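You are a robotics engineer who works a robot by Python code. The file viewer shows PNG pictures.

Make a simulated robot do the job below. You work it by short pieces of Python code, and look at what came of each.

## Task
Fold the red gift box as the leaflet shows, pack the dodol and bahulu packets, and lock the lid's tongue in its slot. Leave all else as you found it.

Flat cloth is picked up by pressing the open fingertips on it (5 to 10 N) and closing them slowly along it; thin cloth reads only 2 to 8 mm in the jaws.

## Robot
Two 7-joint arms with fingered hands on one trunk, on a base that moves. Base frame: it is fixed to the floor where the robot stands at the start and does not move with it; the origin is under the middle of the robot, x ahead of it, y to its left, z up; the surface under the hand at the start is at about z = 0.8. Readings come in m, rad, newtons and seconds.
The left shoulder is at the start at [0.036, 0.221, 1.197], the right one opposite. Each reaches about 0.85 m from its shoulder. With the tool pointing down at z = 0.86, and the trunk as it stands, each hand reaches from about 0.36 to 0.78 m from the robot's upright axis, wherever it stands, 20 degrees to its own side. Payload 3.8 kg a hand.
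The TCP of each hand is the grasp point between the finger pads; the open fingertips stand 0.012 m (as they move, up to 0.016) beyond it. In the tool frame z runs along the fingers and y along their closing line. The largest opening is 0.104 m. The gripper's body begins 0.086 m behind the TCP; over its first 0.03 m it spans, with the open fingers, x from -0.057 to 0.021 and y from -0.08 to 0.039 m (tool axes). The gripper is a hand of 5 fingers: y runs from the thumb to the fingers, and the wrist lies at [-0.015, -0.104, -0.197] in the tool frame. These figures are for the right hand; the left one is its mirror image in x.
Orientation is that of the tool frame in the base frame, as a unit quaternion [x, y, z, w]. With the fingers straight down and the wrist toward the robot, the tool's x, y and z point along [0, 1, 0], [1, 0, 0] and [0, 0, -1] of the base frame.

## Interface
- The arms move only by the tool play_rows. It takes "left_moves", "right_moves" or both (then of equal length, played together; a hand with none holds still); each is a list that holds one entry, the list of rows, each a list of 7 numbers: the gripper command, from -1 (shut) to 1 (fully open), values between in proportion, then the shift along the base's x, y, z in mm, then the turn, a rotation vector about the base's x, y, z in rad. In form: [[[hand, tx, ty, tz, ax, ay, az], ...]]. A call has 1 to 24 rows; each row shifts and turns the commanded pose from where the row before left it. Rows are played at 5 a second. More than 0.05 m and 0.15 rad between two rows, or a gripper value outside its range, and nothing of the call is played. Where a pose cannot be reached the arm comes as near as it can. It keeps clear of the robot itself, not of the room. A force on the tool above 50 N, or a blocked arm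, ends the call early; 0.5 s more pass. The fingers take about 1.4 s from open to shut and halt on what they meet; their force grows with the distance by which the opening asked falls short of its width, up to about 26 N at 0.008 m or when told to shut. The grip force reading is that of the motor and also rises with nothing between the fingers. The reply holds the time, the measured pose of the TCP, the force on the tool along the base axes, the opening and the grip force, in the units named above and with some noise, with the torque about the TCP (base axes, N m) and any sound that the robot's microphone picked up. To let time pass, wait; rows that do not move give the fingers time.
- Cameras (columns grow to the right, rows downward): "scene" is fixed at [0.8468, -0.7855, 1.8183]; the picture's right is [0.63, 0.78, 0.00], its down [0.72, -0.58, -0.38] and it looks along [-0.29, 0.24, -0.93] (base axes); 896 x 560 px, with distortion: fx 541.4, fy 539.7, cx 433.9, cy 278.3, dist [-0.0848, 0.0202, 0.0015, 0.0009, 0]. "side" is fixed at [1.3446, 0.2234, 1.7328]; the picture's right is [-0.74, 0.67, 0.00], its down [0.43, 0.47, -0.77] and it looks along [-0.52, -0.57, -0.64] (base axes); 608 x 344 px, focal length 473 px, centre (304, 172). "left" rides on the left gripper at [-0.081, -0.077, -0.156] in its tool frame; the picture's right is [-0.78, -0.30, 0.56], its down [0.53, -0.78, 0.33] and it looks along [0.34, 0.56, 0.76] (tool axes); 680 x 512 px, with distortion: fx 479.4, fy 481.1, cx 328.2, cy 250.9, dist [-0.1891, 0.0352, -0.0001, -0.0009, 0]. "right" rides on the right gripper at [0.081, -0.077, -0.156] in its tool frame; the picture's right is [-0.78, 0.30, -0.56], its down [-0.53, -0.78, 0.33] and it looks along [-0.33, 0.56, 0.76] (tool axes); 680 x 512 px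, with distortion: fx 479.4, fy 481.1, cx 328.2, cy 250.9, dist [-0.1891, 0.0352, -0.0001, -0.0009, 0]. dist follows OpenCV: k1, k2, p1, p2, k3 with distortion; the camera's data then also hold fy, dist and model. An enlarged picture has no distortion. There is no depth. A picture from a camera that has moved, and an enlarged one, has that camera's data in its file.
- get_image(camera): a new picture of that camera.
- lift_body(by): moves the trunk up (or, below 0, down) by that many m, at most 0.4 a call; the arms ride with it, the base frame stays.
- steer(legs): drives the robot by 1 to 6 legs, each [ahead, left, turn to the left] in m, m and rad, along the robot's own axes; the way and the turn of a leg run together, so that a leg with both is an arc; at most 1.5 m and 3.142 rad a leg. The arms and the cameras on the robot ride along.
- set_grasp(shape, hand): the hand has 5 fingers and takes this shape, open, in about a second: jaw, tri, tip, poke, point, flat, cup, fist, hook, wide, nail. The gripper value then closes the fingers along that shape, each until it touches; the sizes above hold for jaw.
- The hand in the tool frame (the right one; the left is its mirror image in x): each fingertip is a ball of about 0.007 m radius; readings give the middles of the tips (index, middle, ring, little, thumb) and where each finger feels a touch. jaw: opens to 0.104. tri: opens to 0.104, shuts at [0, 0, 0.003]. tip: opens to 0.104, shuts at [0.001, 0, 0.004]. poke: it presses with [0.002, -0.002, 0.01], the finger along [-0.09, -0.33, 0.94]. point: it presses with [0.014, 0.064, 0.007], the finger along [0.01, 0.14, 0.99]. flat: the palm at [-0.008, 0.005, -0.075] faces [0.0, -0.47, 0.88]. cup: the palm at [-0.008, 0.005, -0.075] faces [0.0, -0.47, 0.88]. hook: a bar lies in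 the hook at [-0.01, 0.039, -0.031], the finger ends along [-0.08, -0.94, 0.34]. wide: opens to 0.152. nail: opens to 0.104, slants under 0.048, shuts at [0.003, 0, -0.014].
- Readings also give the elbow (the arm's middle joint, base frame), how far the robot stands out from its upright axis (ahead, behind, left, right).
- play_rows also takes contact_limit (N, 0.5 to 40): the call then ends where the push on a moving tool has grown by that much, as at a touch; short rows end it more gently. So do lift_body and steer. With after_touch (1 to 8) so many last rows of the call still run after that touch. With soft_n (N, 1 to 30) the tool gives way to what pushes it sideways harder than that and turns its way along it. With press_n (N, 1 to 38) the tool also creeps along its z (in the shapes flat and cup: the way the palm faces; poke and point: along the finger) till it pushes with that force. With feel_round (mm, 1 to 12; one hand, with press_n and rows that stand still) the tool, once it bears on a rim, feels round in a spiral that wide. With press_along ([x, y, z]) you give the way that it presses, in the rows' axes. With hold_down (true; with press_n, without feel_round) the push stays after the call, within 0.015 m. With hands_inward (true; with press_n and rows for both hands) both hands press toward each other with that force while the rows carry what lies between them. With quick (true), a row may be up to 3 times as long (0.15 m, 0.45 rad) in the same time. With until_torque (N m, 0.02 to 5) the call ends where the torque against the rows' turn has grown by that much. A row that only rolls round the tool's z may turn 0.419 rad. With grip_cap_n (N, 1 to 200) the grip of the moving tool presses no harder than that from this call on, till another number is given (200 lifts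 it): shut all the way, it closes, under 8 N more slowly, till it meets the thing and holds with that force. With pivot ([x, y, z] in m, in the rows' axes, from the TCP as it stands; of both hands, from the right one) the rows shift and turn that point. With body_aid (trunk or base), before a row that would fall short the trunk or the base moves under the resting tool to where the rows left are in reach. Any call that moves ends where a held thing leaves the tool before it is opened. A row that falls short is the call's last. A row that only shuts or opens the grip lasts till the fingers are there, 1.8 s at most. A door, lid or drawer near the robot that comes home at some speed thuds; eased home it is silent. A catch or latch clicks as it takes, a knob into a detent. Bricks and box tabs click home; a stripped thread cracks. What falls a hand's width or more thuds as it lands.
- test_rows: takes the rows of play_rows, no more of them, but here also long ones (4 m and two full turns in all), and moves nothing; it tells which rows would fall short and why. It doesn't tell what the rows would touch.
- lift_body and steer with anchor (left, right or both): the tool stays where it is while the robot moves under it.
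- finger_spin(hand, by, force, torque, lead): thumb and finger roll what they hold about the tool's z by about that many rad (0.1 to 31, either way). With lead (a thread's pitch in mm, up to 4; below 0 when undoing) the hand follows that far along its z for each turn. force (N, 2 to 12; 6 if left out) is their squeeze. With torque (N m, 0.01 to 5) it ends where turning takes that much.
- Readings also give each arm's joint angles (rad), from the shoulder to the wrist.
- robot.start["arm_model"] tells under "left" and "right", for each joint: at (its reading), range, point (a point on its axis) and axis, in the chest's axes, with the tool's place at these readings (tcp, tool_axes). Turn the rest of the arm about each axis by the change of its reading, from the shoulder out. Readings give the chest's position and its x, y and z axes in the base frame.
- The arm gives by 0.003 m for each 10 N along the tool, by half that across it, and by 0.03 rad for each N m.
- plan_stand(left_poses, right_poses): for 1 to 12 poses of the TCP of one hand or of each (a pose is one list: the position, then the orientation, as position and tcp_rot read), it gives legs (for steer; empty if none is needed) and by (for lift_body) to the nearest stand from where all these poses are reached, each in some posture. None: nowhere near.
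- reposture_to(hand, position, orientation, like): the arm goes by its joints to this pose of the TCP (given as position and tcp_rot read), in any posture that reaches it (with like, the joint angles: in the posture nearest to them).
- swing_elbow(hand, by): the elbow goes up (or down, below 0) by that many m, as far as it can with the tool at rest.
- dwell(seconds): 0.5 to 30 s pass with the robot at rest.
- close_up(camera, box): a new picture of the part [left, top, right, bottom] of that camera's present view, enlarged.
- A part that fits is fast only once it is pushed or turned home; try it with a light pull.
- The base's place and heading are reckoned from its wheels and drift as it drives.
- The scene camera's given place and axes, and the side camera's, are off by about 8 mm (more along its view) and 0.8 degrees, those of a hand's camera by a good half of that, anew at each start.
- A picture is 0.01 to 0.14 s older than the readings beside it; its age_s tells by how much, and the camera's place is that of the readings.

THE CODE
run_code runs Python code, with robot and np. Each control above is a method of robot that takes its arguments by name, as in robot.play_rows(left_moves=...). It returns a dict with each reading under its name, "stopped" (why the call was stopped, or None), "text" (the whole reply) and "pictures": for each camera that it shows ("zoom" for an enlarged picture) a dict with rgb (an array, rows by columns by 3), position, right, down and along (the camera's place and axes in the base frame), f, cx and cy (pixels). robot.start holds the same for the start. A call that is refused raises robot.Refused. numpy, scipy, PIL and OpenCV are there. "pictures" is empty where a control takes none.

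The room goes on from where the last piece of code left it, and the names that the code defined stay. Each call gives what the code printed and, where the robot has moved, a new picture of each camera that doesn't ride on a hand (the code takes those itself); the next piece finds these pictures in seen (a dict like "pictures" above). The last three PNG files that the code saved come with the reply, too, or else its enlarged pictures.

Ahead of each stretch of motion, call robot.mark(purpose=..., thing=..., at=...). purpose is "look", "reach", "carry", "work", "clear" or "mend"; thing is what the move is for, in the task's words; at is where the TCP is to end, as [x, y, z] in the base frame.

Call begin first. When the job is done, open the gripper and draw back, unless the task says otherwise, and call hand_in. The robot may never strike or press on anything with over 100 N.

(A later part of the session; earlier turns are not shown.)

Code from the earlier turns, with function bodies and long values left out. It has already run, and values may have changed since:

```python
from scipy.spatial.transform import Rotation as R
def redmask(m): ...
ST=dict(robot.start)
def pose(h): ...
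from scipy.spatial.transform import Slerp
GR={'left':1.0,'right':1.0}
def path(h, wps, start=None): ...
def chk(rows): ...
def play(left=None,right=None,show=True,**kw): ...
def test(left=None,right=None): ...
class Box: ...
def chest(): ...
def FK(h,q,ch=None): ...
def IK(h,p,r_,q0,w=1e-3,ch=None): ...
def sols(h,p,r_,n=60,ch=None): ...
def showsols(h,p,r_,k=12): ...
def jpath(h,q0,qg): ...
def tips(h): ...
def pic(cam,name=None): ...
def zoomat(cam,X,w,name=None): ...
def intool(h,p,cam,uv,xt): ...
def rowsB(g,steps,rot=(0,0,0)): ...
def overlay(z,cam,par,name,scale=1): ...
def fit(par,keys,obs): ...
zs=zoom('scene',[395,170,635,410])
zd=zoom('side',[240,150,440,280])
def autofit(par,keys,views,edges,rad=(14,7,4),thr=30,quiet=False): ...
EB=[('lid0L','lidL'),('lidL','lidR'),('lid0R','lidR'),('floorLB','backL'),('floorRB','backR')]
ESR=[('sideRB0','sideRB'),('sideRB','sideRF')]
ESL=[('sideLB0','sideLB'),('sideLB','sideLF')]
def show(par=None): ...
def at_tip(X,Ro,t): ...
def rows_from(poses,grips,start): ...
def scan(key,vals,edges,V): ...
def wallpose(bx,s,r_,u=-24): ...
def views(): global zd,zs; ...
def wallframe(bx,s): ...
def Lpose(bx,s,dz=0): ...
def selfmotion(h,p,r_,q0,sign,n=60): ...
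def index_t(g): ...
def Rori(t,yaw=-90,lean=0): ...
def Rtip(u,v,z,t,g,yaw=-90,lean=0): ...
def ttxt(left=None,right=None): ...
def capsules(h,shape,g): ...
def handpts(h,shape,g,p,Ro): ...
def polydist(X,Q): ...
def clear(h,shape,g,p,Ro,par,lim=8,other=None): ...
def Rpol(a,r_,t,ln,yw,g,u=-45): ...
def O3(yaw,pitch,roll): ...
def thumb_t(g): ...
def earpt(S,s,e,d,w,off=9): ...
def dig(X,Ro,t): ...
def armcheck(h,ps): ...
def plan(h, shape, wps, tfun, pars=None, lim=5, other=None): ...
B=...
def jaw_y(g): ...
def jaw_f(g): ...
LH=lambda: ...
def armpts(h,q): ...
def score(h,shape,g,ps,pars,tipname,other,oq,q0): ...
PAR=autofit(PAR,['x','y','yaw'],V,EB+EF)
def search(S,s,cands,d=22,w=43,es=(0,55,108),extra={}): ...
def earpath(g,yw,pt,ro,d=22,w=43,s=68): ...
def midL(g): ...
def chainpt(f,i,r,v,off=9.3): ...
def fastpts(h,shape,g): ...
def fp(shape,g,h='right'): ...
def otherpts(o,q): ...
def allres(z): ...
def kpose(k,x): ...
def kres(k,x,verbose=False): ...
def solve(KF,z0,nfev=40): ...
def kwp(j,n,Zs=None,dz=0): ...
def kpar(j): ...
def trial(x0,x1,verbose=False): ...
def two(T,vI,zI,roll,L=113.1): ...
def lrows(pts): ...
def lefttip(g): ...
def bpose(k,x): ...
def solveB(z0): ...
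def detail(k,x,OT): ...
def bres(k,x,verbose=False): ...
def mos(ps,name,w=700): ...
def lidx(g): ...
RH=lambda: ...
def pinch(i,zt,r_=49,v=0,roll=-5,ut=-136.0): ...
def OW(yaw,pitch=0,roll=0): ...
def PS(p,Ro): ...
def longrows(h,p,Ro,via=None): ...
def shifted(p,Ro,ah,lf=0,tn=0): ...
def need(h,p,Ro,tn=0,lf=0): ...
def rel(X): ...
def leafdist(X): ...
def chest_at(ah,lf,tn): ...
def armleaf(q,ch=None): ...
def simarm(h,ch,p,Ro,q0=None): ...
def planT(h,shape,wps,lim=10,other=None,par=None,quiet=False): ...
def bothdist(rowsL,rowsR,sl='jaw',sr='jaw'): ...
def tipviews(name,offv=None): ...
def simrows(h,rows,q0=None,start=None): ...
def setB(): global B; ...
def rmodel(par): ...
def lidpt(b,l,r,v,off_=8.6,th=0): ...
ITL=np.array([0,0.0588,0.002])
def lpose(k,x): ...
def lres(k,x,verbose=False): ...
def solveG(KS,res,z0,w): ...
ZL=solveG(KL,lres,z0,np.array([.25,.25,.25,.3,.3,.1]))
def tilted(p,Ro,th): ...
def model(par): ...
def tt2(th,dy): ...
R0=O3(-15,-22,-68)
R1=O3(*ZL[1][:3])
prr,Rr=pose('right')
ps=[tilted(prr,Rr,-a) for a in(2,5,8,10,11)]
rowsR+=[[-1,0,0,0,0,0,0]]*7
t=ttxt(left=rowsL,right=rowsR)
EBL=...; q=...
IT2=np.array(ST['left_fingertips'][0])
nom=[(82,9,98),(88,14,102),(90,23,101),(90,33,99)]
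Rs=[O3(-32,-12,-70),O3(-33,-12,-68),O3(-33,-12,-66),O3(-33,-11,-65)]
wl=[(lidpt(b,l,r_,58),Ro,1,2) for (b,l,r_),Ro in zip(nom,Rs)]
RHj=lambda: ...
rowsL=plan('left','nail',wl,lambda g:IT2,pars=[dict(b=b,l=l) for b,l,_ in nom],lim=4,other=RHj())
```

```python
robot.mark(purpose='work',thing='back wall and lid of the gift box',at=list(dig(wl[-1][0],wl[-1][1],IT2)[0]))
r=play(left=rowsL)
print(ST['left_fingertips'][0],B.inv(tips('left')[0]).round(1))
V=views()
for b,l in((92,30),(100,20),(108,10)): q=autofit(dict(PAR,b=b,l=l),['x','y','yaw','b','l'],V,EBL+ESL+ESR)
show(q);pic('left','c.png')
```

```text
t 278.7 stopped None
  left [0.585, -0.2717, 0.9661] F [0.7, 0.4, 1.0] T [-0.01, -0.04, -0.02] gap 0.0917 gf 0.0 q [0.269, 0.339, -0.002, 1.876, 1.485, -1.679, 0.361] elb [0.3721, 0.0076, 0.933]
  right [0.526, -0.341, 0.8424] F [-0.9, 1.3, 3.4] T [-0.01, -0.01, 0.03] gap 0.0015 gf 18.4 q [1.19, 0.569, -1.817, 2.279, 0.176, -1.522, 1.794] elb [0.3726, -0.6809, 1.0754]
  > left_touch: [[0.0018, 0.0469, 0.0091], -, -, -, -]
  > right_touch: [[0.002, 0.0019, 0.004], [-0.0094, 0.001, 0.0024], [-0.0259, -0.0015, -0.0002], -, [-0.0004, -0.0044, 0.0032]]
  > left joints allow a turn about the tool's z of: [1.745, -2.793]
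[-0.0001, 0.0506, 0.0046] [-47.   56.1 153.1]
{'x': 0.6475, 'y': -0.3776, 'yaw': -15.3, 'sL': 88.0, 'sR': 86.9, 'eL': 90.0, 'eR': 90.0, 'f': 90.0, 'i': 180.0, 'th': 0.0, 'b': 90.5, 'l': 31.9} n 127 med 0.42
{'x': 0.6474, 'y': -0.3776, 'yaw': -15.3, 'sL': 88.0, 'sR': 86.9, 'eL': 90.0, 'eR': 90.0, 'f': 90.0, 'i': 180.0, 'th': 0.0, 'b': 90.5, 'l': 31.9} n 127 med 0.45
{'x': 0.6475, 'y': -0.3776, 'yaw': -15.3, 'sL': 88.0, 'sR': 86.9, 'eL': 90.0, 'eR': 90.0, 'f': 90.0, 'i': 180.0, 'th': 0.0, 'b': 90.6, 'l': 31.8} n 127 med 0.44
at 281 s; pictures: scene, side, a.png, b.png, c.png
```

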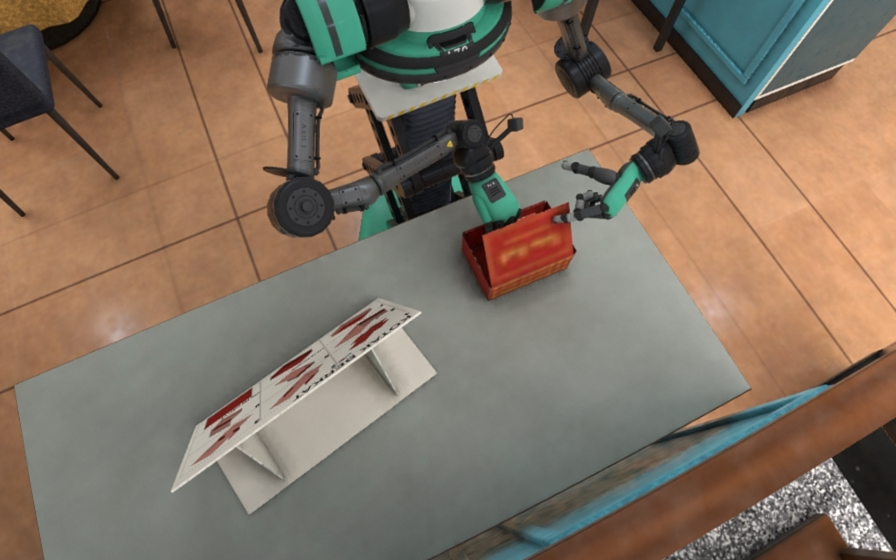

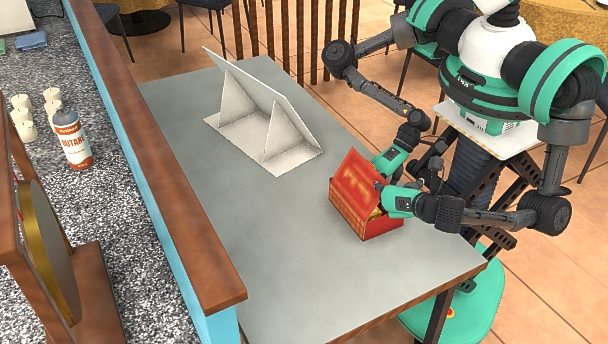

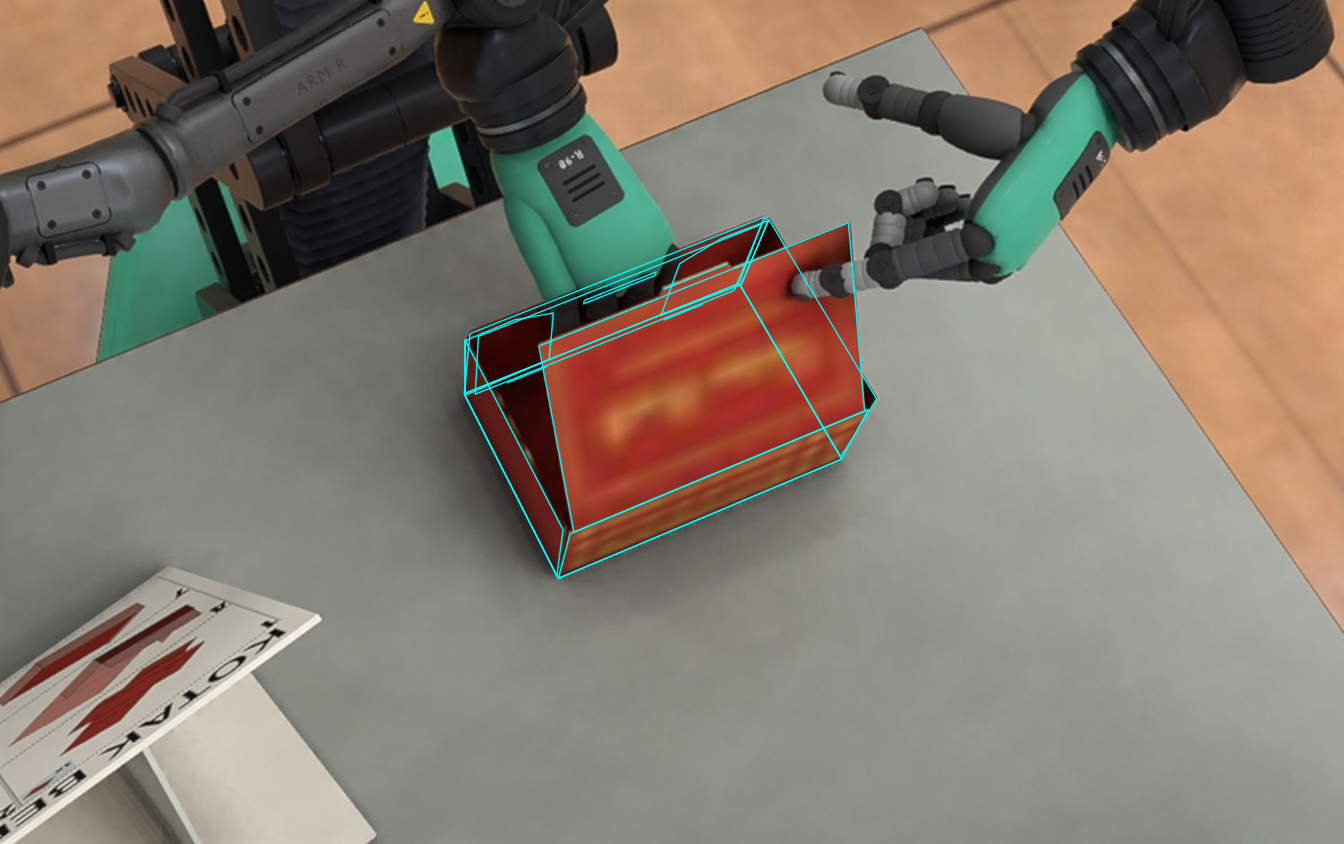

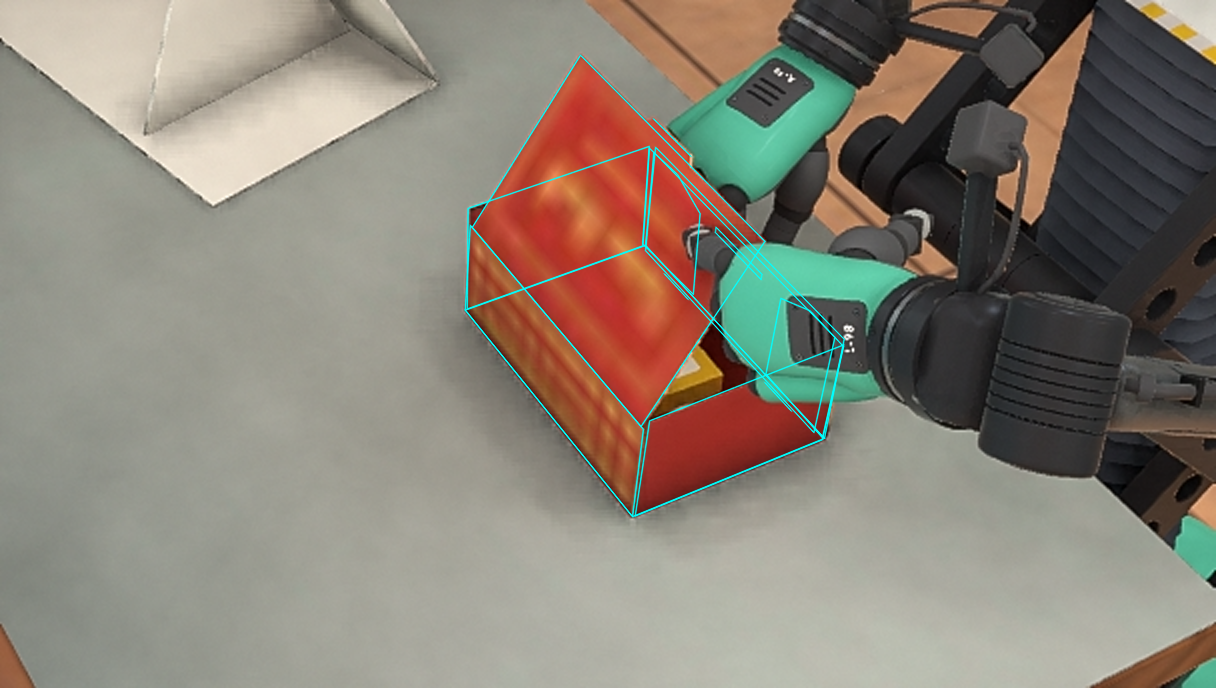

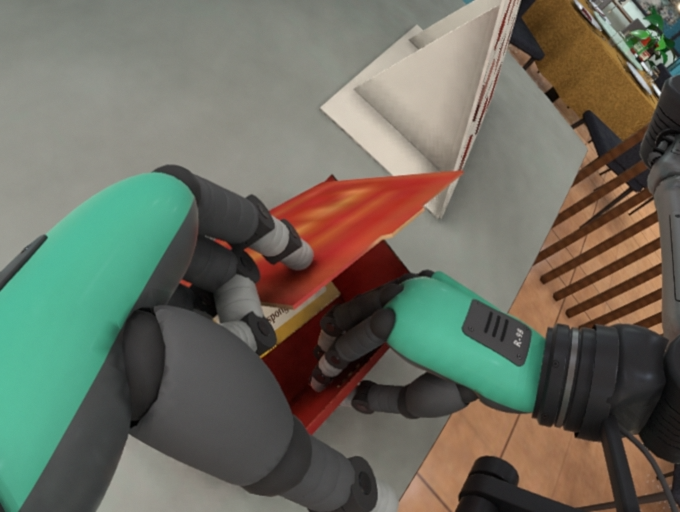

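```python
PAR.update({k:q[k] for k in('x','y','yaw','b','l')});setB()
prr,Rr=pose('right');c=B.inv(prr);print(c.round(1),(Rr*O3(0,6,2).inv()).as_rotvec(degrees=True).round(1))
LHn=lambda:('left','nail',1,*pose('left'))
RBk=O3(0,0,5)
wr=[(prr,Rr,-0.5,1),(B(c[0]-1,c[1],66),O3(3,9,2),-0.5,2),(B(-134,4,98),O3(2,13,3),-0.55,2),(B(-172,7,88),O3(0,8,4),-0.8,2),(B(-174,10,24),RBk,-0.8,4)]
rowsR=planT('right','jaw',wr,lim=12,other=LHn())
```

```text
[-124.     4.    40.9] [ 3.2 -1.1  7.8]
 row 1 thb0-front:9 idx0-inner:10 idx1-inner:10 idx2-inner:12
 row 2 thb0-front:10 idx0-inner:10 idx1-inner:10 mid0-inner:12
 row 3 thb0-front:10 idx0-inner:9 idx1-inner:10 lit0-inner:11 mid0-inner:11 ring0-inner:12
 row 4 idx0-front:12 idx0-inner:9 mid0-inner:9 ring0-inner:12
 row 10 mid1-front:5 mid2-front:4 ring2-front:11 mid1-inner:9 mid2-inner:8
 row 11 mid1-front:4 mid2-front:3 ring1-front:10 ring2-front:9 mid1-inner:8 mid2-inner:7
right (11, np.float64(21.8), np.float64(0.056)) every row is in reach
at 283 s; pictures: scene, side
```

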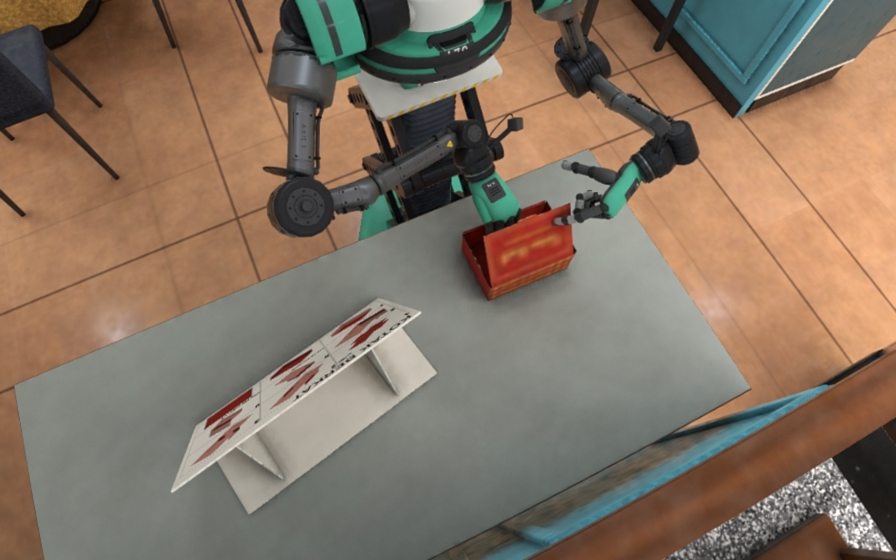

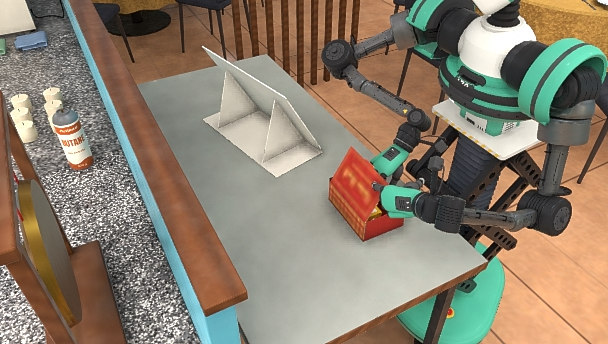

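```python
wr=[(prr,Rr,-0.5,1),(B(c[0]-1,c[1],66),O3(3,9,2),-0.5,2),(B(-134,4,98),O3(2,13,3),-0.55,2),(B(-178,7,90),O3(0,8,4),-0.8,2),(B(-185,10,26),RBk,-0.8,4)]
rowsR=planT('right','jaw',wr,lim=6,other=LHn())
if 'every row' in ttxt(right=rowsR):
    robot.mark(purpose='clear',thing='front wall of the gift box',at=list(wr[-1][0]))
    r=play(right=rowsR)
    print(ST['left_fingertips'][0],B.inv(tips('left')[0]).round(1))
    V=views();q=autofit(PAR,['x','y','yaw','th','b','l'],V,EBL+ESL+ESR);show(q);pic('right','c.png')
```

```text
right (11, np.float64(23.1), np.float64(0.056)) every row is in reach
t 289.9 stopped None
  left [0.5849, -0.2715, 0.9656] F [0.0, -0.3, 0.7] T [-0.04, 0.01, -0.01] gap 0.0912 gf 0.1 q [0.267, 0.339, 0.0, 1.874, 1.487, -1.679, 0.36] elb [0.3721, 0.0076, 0.933]
  right [0.4723, -0.3203, 0.8284] F [-0.5, 0.1, -0.1] T [0.03, 0.0, -0.04] gap 0.0118 gf 0.0 q [1.073, 0.457, -1.801, 2.299, 0.216, -1.744, 1.916] elb [0.375, -0.6518, 1.0378]
  > left_touch: [[0.001, 0.0476, 0.0083], -, -, -, -]
  > right_touch: [-, [-0.0098, 0.0496, -0.0306], -, -, -]
  > right joints allow a turn about the tool's z of: [1.047, -1.745]
[0.0, 0.0526, 0.0044] [-44.9  55.  152.1]
{'x': 0.6464, 'y': -0.3772, 'yaw': -13.4, 'sL': 88.0, 'sR': 86.9, 'eL': 90.0, 'eR': 90.0, 'f': 90.0, 'i': 180.0, 'th': 1.3, 'b': 90.3, 'l': 28.1} n 85 med 0.52
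at 292 s; pictures: scene, side, a.png, b.png, c.png
```

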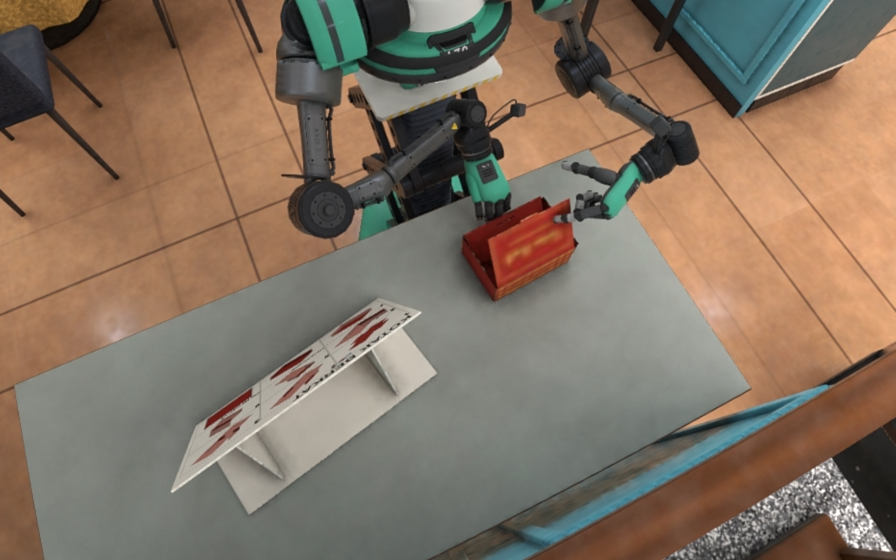

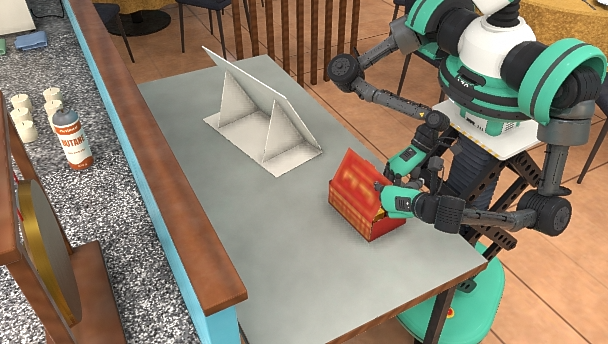

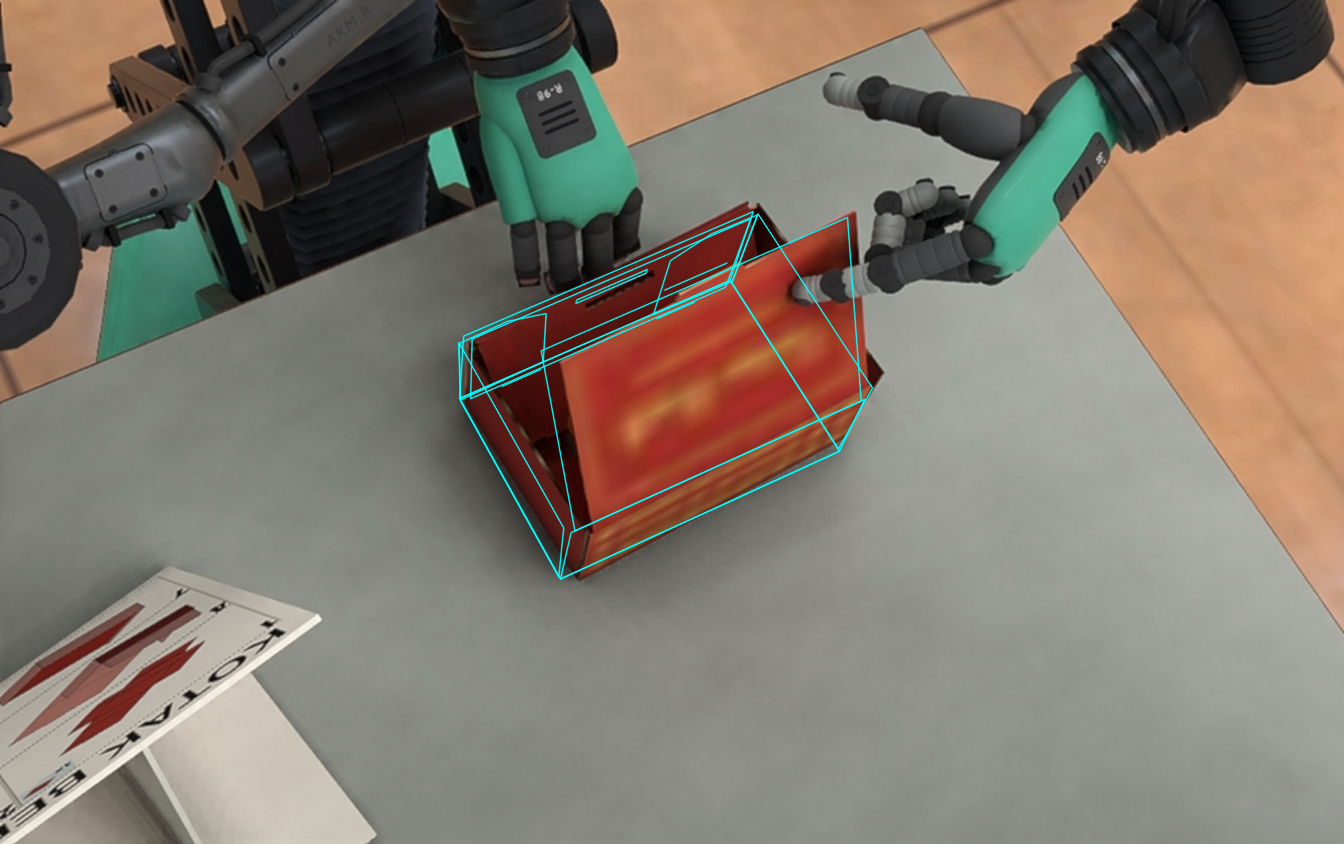

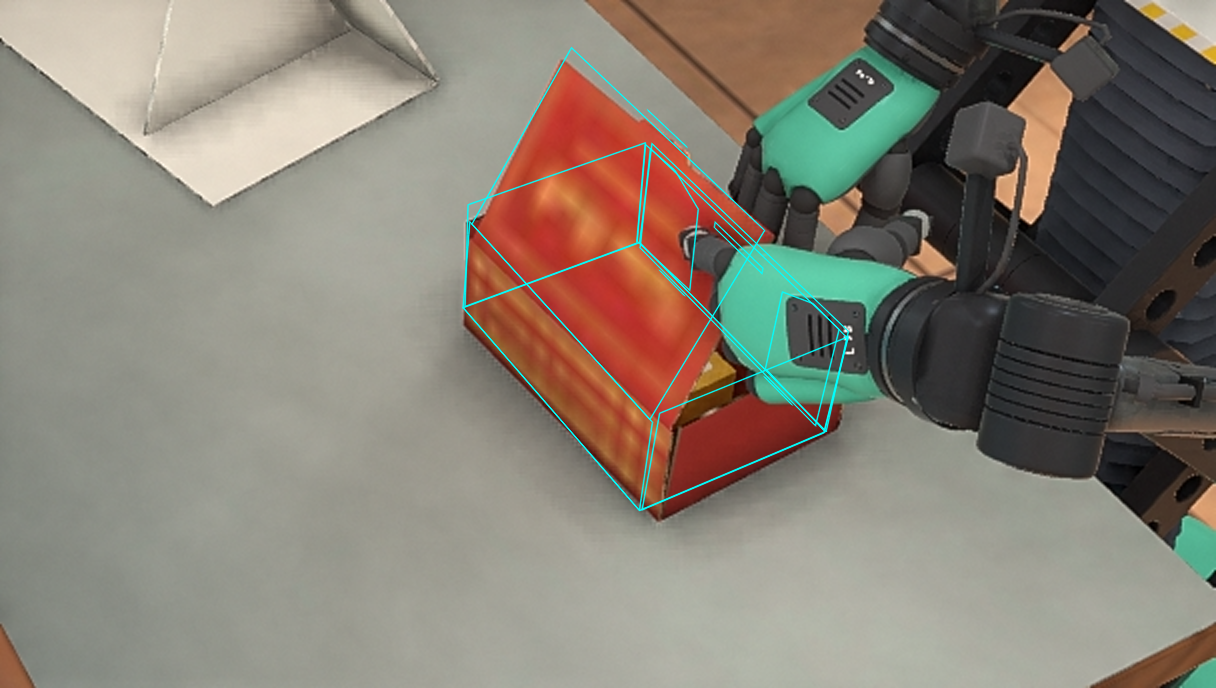

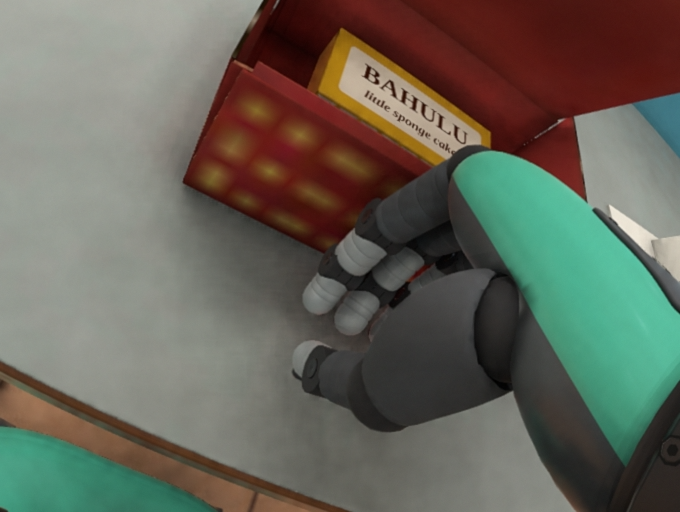

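```python
obs=[(zs,'scene','lidL',856/1.5,212/1.5),(zs,'scene','lidR',560/1.5,361/1.5),(zd,'side','lidR',561/2,59/2),(zs,'scene','floorRB',578/1.5,580/1.5),(zd,'side','floorRB',464/2,323/2),(zd,'side','floorLB',659/2,520/2),(zs,'scene','sideLB',883/1.5,376/1.5),(zd,'side','sideLB',679/2,426/2),(zs,'scene','frontL',748/1.5,202/1.5)]
p1=fit(dict(PAR,yaw=-10),['x','y','yaw','b','l'],obs)
q=autofit(p1,['x','y','yaw','b','l'],V,EBL+ESL+ESR,rad=(6,4,3));show(q)
PAR.update({k:q[k] for k in('x','y','yaw','b','l')});setB()
p_,r_=pose('right');print('knuckle',B.inv(p_+r_.apply([-0.0098,0.0496,-0.0306])).round(1),'index',B.inv(tips('left')[0]).round(1),lidpt(PAR['b'],PAR['l'],97,50).round(1))
```

```text
{'x': 0.6475, 'y': -0.3674, 'yaw': -9.8, 'sL': 88, 'sR': 86.9, 'eL': 90, 'eR': 90, 'f': 90, 'i': 180, 'th': 0, 'b': 90.4, 'l': 27.1} res [0.5 0.8 0.3 0.5 0.  0.1 1.7 1.2 1.4]
{'x': 0.6475, 'y': -0.3679, 'yaw': -9.7, 'sL': 88.0, 'sR': 86.9, 'eL': 90.0, 'eR': 90.0, 'f': 90.0, 'i': 180.0, 'th': 0.0, 'b': 90.1, 'l': 28.1} n 112 med 0.45
knuckle [-129.9    0.6   56.8] index [-37.7  49.6 152.1] [-38.5  50.  156. ]
at 292 s; pictures: a.png, b.png
```

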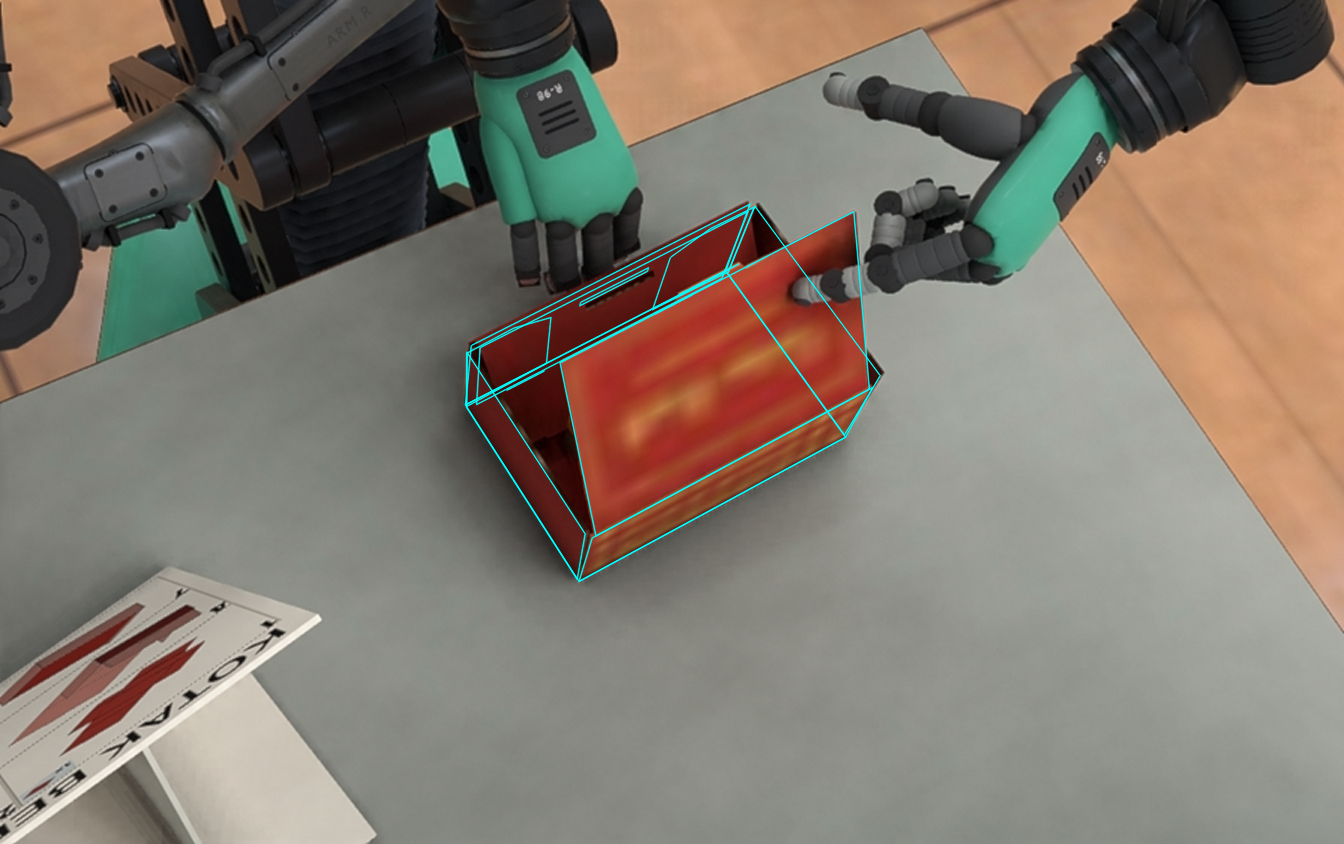

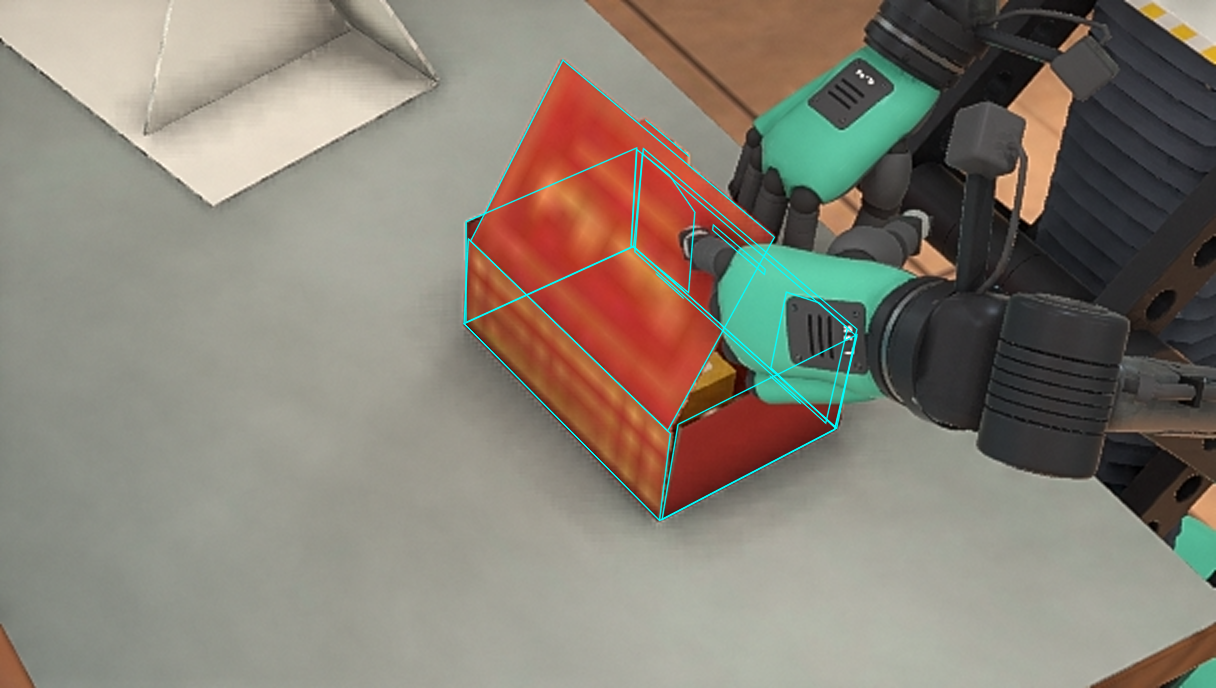

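```python
IT2=np.array(ST['left_fingertips'][0])
nom=[(90,38,91.5),(89.5,48,90),(88,58,89),(86.5,68,88),(85.5,77,87)]
Rs=[O3(-37,-11,-64),O3(-36,-11,-62),O3(-35,-11,-60),O3(-34,-12,-58),O3(-33,-12,-56)]
wl=[(lidpt(b,l,r_,49.6,7.8),Ro,1,2) for (b,l,r_),Ro in zip(nom,Rs)]
rowsL=plan('left','nail',wl,lambda g:IT2,pars=[dict(b=b,l=l) for b,l,_ in nom],lim=8,other=RHj())
for b,l in((85.5,94),): print(clear('left','nail',1,*dig(lidpt(b,l,85,49.6),O3(-33,-13,-53),IT2),dict(PAR,b=b,l=l),12,RHj()),'|',[s for s in clear('right','jaw',-0.8,*pose('right'),dict(PAR,b=86,l=80),30).split() if 'lid' in s])
```

```text
row 1 idx0-lid:3 mid1-lid:7
 row 2 idx0-lid:4 mid1-lid:8
 row 3 idx0-lid:3
 row 4 idx0-lid:3
 row 5 idx0-lid:2
 row 6 idx0-lid:2
 row 7 idx0-lid:2
 row 8 idx0-lid:2
 row 9 idx0-lid:1
 row 10 idx0-lid:1
(10, np.float64(8.4), np.float64(0.02)) every row is in reach
mid1-sideL:11 mid2-sideL:11 ring1-sideL:7 ring2-sideL:7 idx0-lid:-0 idx1-lid:10 | ['idx2-lid:29', 'mid2-lid:27']
at 294 s; pictures: scene, side
```

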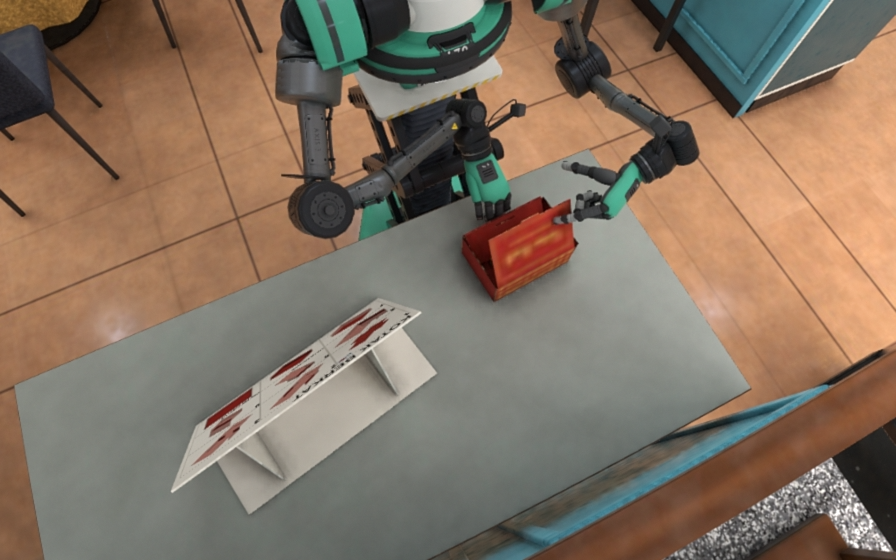

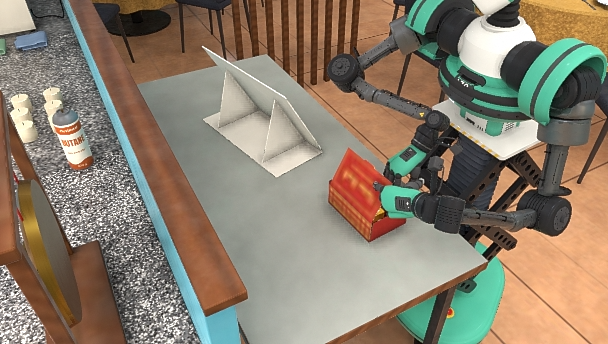

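```python
robot.mark(purpose='work',thing='lid of the gift box',at=list(dig(wl[-1][0],wl[-1][1],IT2)[0]))
r=play(left=rowsL)
print(ST['left_fingertips'][0],B.inv(tips('left')[0]).round(1))
def views():
    global zs,zd
    zs=zoomat('scene',B(-60,0,45),190);zd=zoomat('side',B(-60,0,45),140);return [(zs,'scene'),(zd,'side')]
V=views();q=autofit(dict(PAR,b=86,l=77),['x','y','yaw','b','l'],V,EBL+ESL+ESR,rad=(20,9,5));show(q);mos([pic('left'),pic('right')],'c.png')
```

```text
t 297.0 stopped None
  left [0.5447, -0.2678, 0.9159] F [-0.9, -0.1, 1.0] T [-0.05, -0.02, -0.02] gap 0.0912 gf 0.0 q [0.031, 0.372, -0.003, 2.087, 1.311, -1.557, 0.319] elb [0.3122, 0.0316, 0.9253]
  right [0.4724, -0.3203, 0.8285] F [0.2, -0.1, 0.1] T [0.0, -0.01, 0.01] gap 0.0119 gf 0.1 q [1.073, 0.457, -1.801, 2.297, 0.216, -1.742, 1.915] elb [0.3763, -0.6498, 1.0377]
  > left_touch: [[0.0054, 0.0548, 0.0091], -, -, -, -]
  > left joints allow a turn about the tool's z of: [2.967, -3.142]
[0.0005, 0.0513, 0.0042] [-75.3  52.1 101.3]
{'x': 0.6472, 'y': -0.3663, 'yaw': -9.6, 'sL': 88.0, 'sR': 86.9, 'eL': 90.0, 'eR': 90.0, 'f': 90.0, 'i': 180.0, 'th': 0.0, 'b': 92.0, 'l': 65.9} n 143 med 0.74
at 300 s; pictures: scene, side, a.png, b.png, c.png
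```

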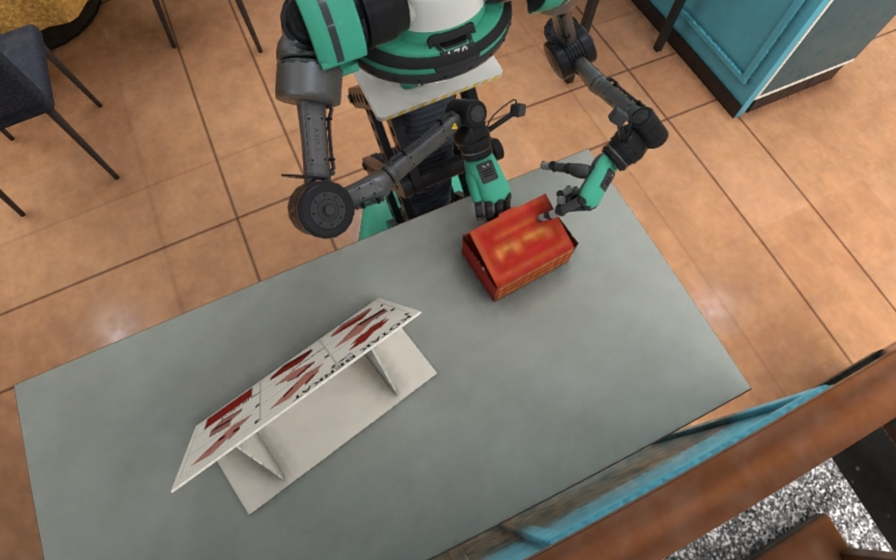

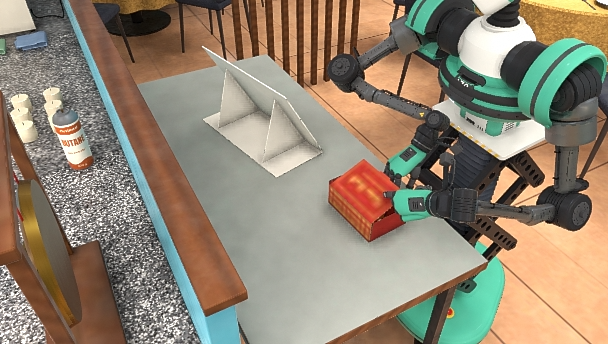

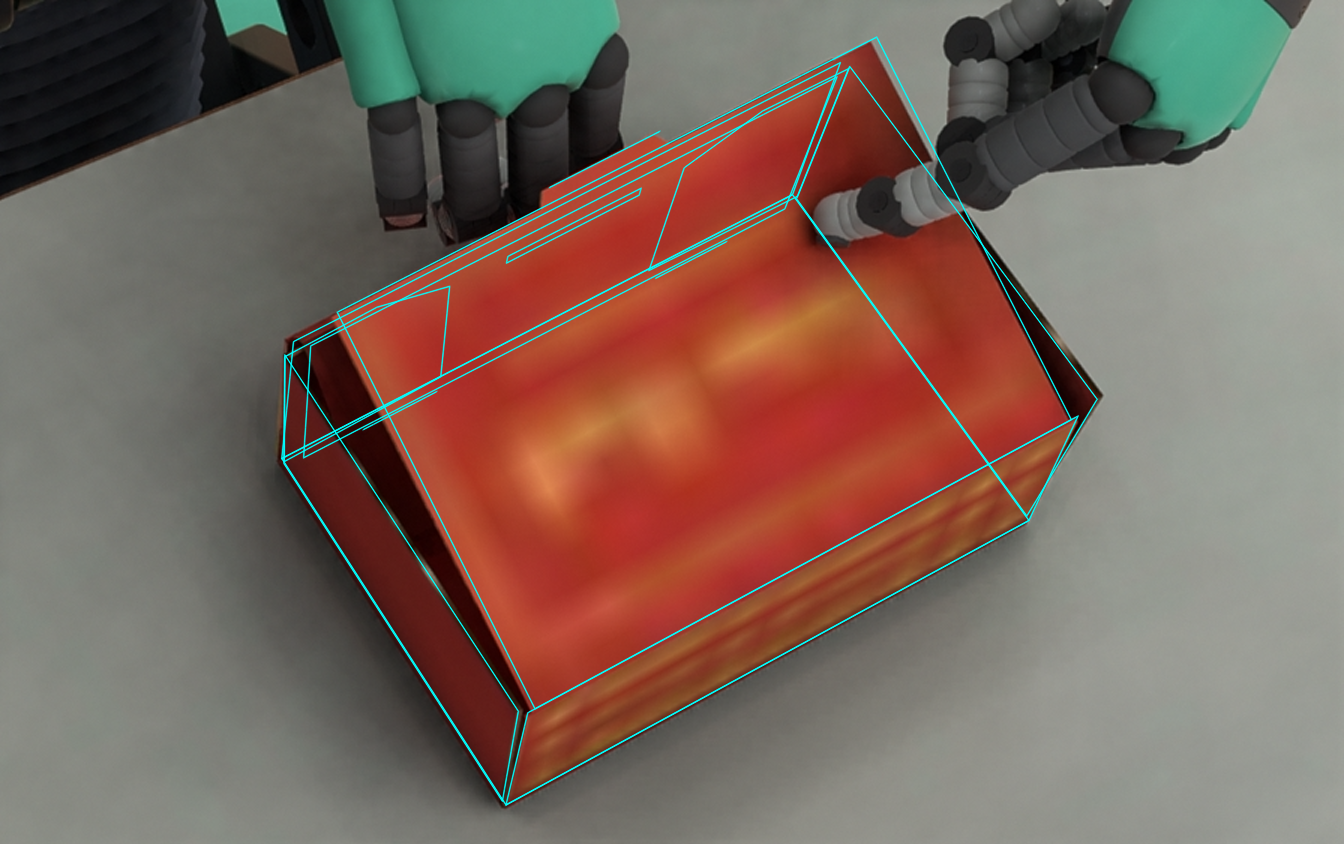

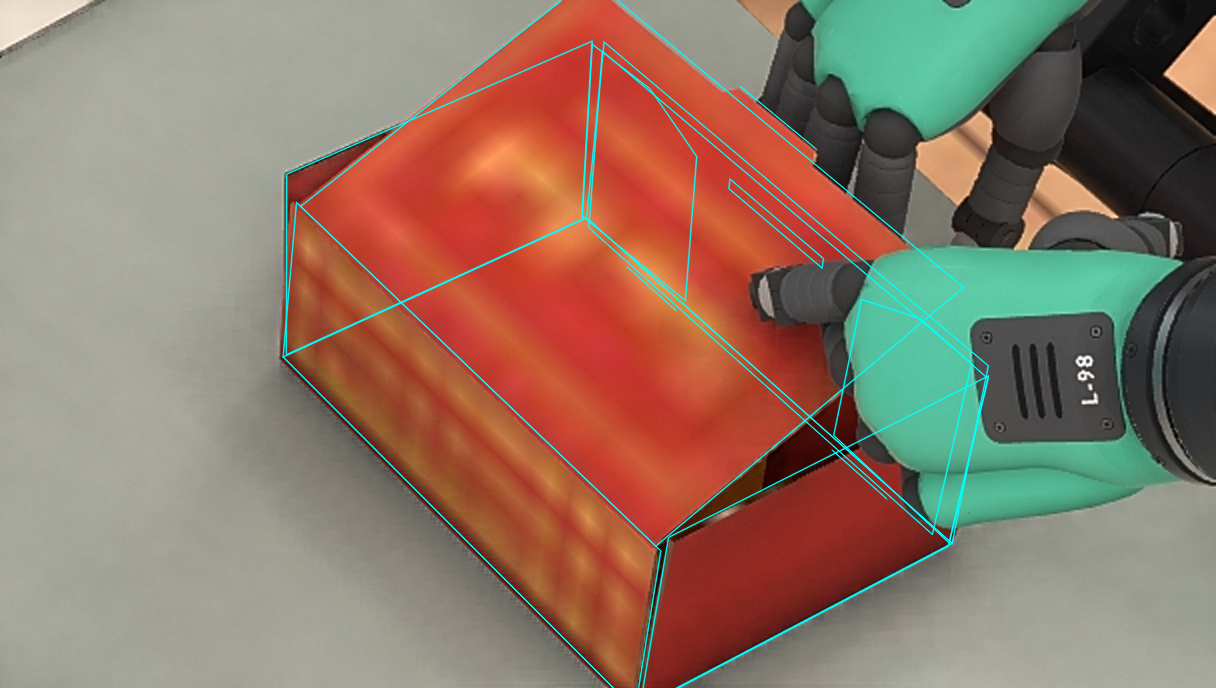

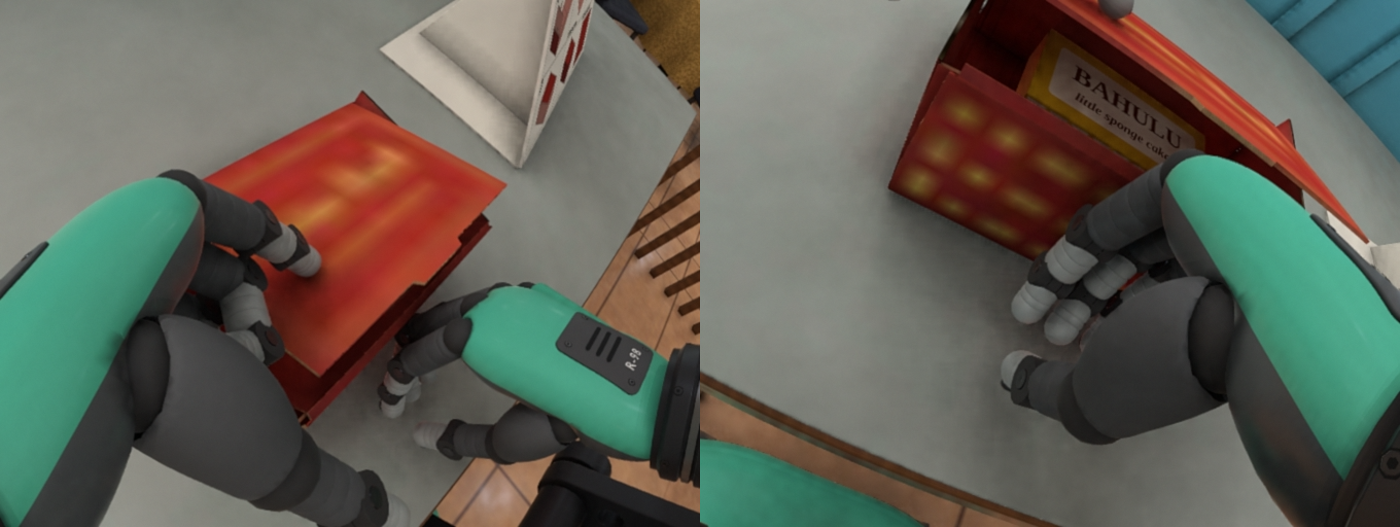

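```python
PAR.update({k:q[k] for k in('x','y','yaw')});PAR.update(b=91,l=69);setB()
IT2=np.array(ST['left_fingertips'][0]);T0=B.inv(tips('left')[0]);print(T0.round(1))
for yw,pt,ro in ((-40,14,-25),(-40,14,-35),(-45,18,-30),(-35,12,-30),(-40,10,-45)):
    Ro=O3(yw,pt,ro);n=Ro.inv().apply([0,0,-1])
    print(yw,pt,ro,'normal in tool',n.round(2),'|',clear('left','nail',1,*dig((-74,51,75),Ro,IT2),dict(PAR,b=87,l=93),12,RHj()),'|',armcheck('left',[dig((-74,51,75),Ro,IT2)])[0])
```

```text
[-74.7  50.8 101.3]
-40 14 -25 normal in tool [ 0.41 -0.24  0.88] | mid0-sideL:10 mid1-sideL:9 idx0-lid:3 | [(0.24, np.float64(0.0))]
-40 14 -35 normal in tool [ 0.56 -0.24  0.79] | mid0-sideL:8 mid1-sideL:6 mid2-sideL:10 ring1-sideL:9 ring2-sideL:8 idx0-lid:3 | [(0.36, np.float64(0.0))]
-45 18 -30 normal in tool [ 0.48 -0.31  0.82] | mid0-sideL:8 mid1-sideL:6 mid2-sideL:10 ring1-sideL:10 ring2-sideL:9 idx0-lid:4 | [(0.37, np.float64(0.0))]
-35 12 -30 normal in tool [ 0.49 -0.21  0.85] | mid0-sideL:9 mid1-sideL:8 ring2-sideL:12 idx0-lid:3 | [(0.23, np.float64(0.0))]
-40 10 -45 normal in tool [ 0.7  -0.17  0.7 ] | mid0-sideL:8 mid1-sideL:5 mid2-sideL:6 ring1-sideL:5 ring2-sideL:4 idx0-lid:3 | [(0.47, np.float64(0.0))]
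at 300 s; pictures: none, as the robot has not moved
```

```python
RF=O3(-40,16,-30);Sl=Slerp([0,1],R.concatenate([pose('left')[1],RF]))
wl=[((-75,51,97),Sl(0.55),1,3),((-74,51,91.5),RF,1,3),((-66.5,51,90),RF,1,3)]
rowsL=plan('left','nail',wl,lambda g:IT2,pars=[dict(b=91,l=73),dict(b=91,l=77),dict(b=85,l=84)],lim=6,other=RHj())
if 'every row' in ttxt(left=rowsL) and chk(rowsL)[2]<=0.15:
    robot.mark(purpose='work',thing='lid of the gift box',at=list(dig(wl[-1][0],RF,IT2)[0]))
    r=play(left=rowsL)
    print(ST['left_fingertips'][0],B.inv(tips('left')[0]).round(1))
    V=views();q=autofit(dict(PAR,b=87,l=82),['x','y','yaw','b','l'],V,EBL+ESL+ESR,rad=(20,9,5));show(q);mos([pic('left'),pic('right')],'c.png')
```

```text
row 1 idx0-lid:2
 row 2 idx0-lid:3
 row 3 idx0-lid:4
 row 4 idx0-lid:4
 row 5 idx0-lid:3
 row 6 idx0-lid:5
 row 7 idx0-lid:5
 row 8 idx0-lid:5
 row 9 idx0-lid:5
(9, np.float64(6.4), np.float64(0.122)) every row is in reach
t 303.9 stopped None
  left [0.5561, -0.2651, 0.8793] F [-1.1, -0.8, 0.5] T [-0.05, -0.03, 0.03] gap 0.0918 gf 0.0 q [-0.183, 0.363, 0.014, 2.222, 1.18, -1.229, -0.319] elb [0.253, 0.0436, 0.9242]
  right [0.4725, -0.3203, 0.8285] F [0.0, 0.3, -0.6] T [-0.02, -0.06, -0.02] gap 0.0119 gf 0.0 q [1.073, 0.457, -1.801, 2.299, 0.218, -1.744, 1.915] elb [0.3753, -0.6506, 1.0383]
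  > left_touch: [[0.0021, 0.0474, 0.0098], -, -, -, -]
  > left joints allow a turn about the tool's z of: [3.142, -1.571]
[0.0002, 0.0502, 0.0055] [-67.5  51.1  86.7]
{'x': 0.6485, 'y': -0.3655, 'yaw': -8.6, 'sL': 88.0, 'sR': 86.9, 'eL': 90.0, 'eR': 90.0, 'f': 90.0, 'i': 180.0, 'th': 0.0, 'b': 93.3, 'l': 72.5} n 127 med 0.59
at 306 s; pictures: scene, side, a.png, b.png, c.png
```

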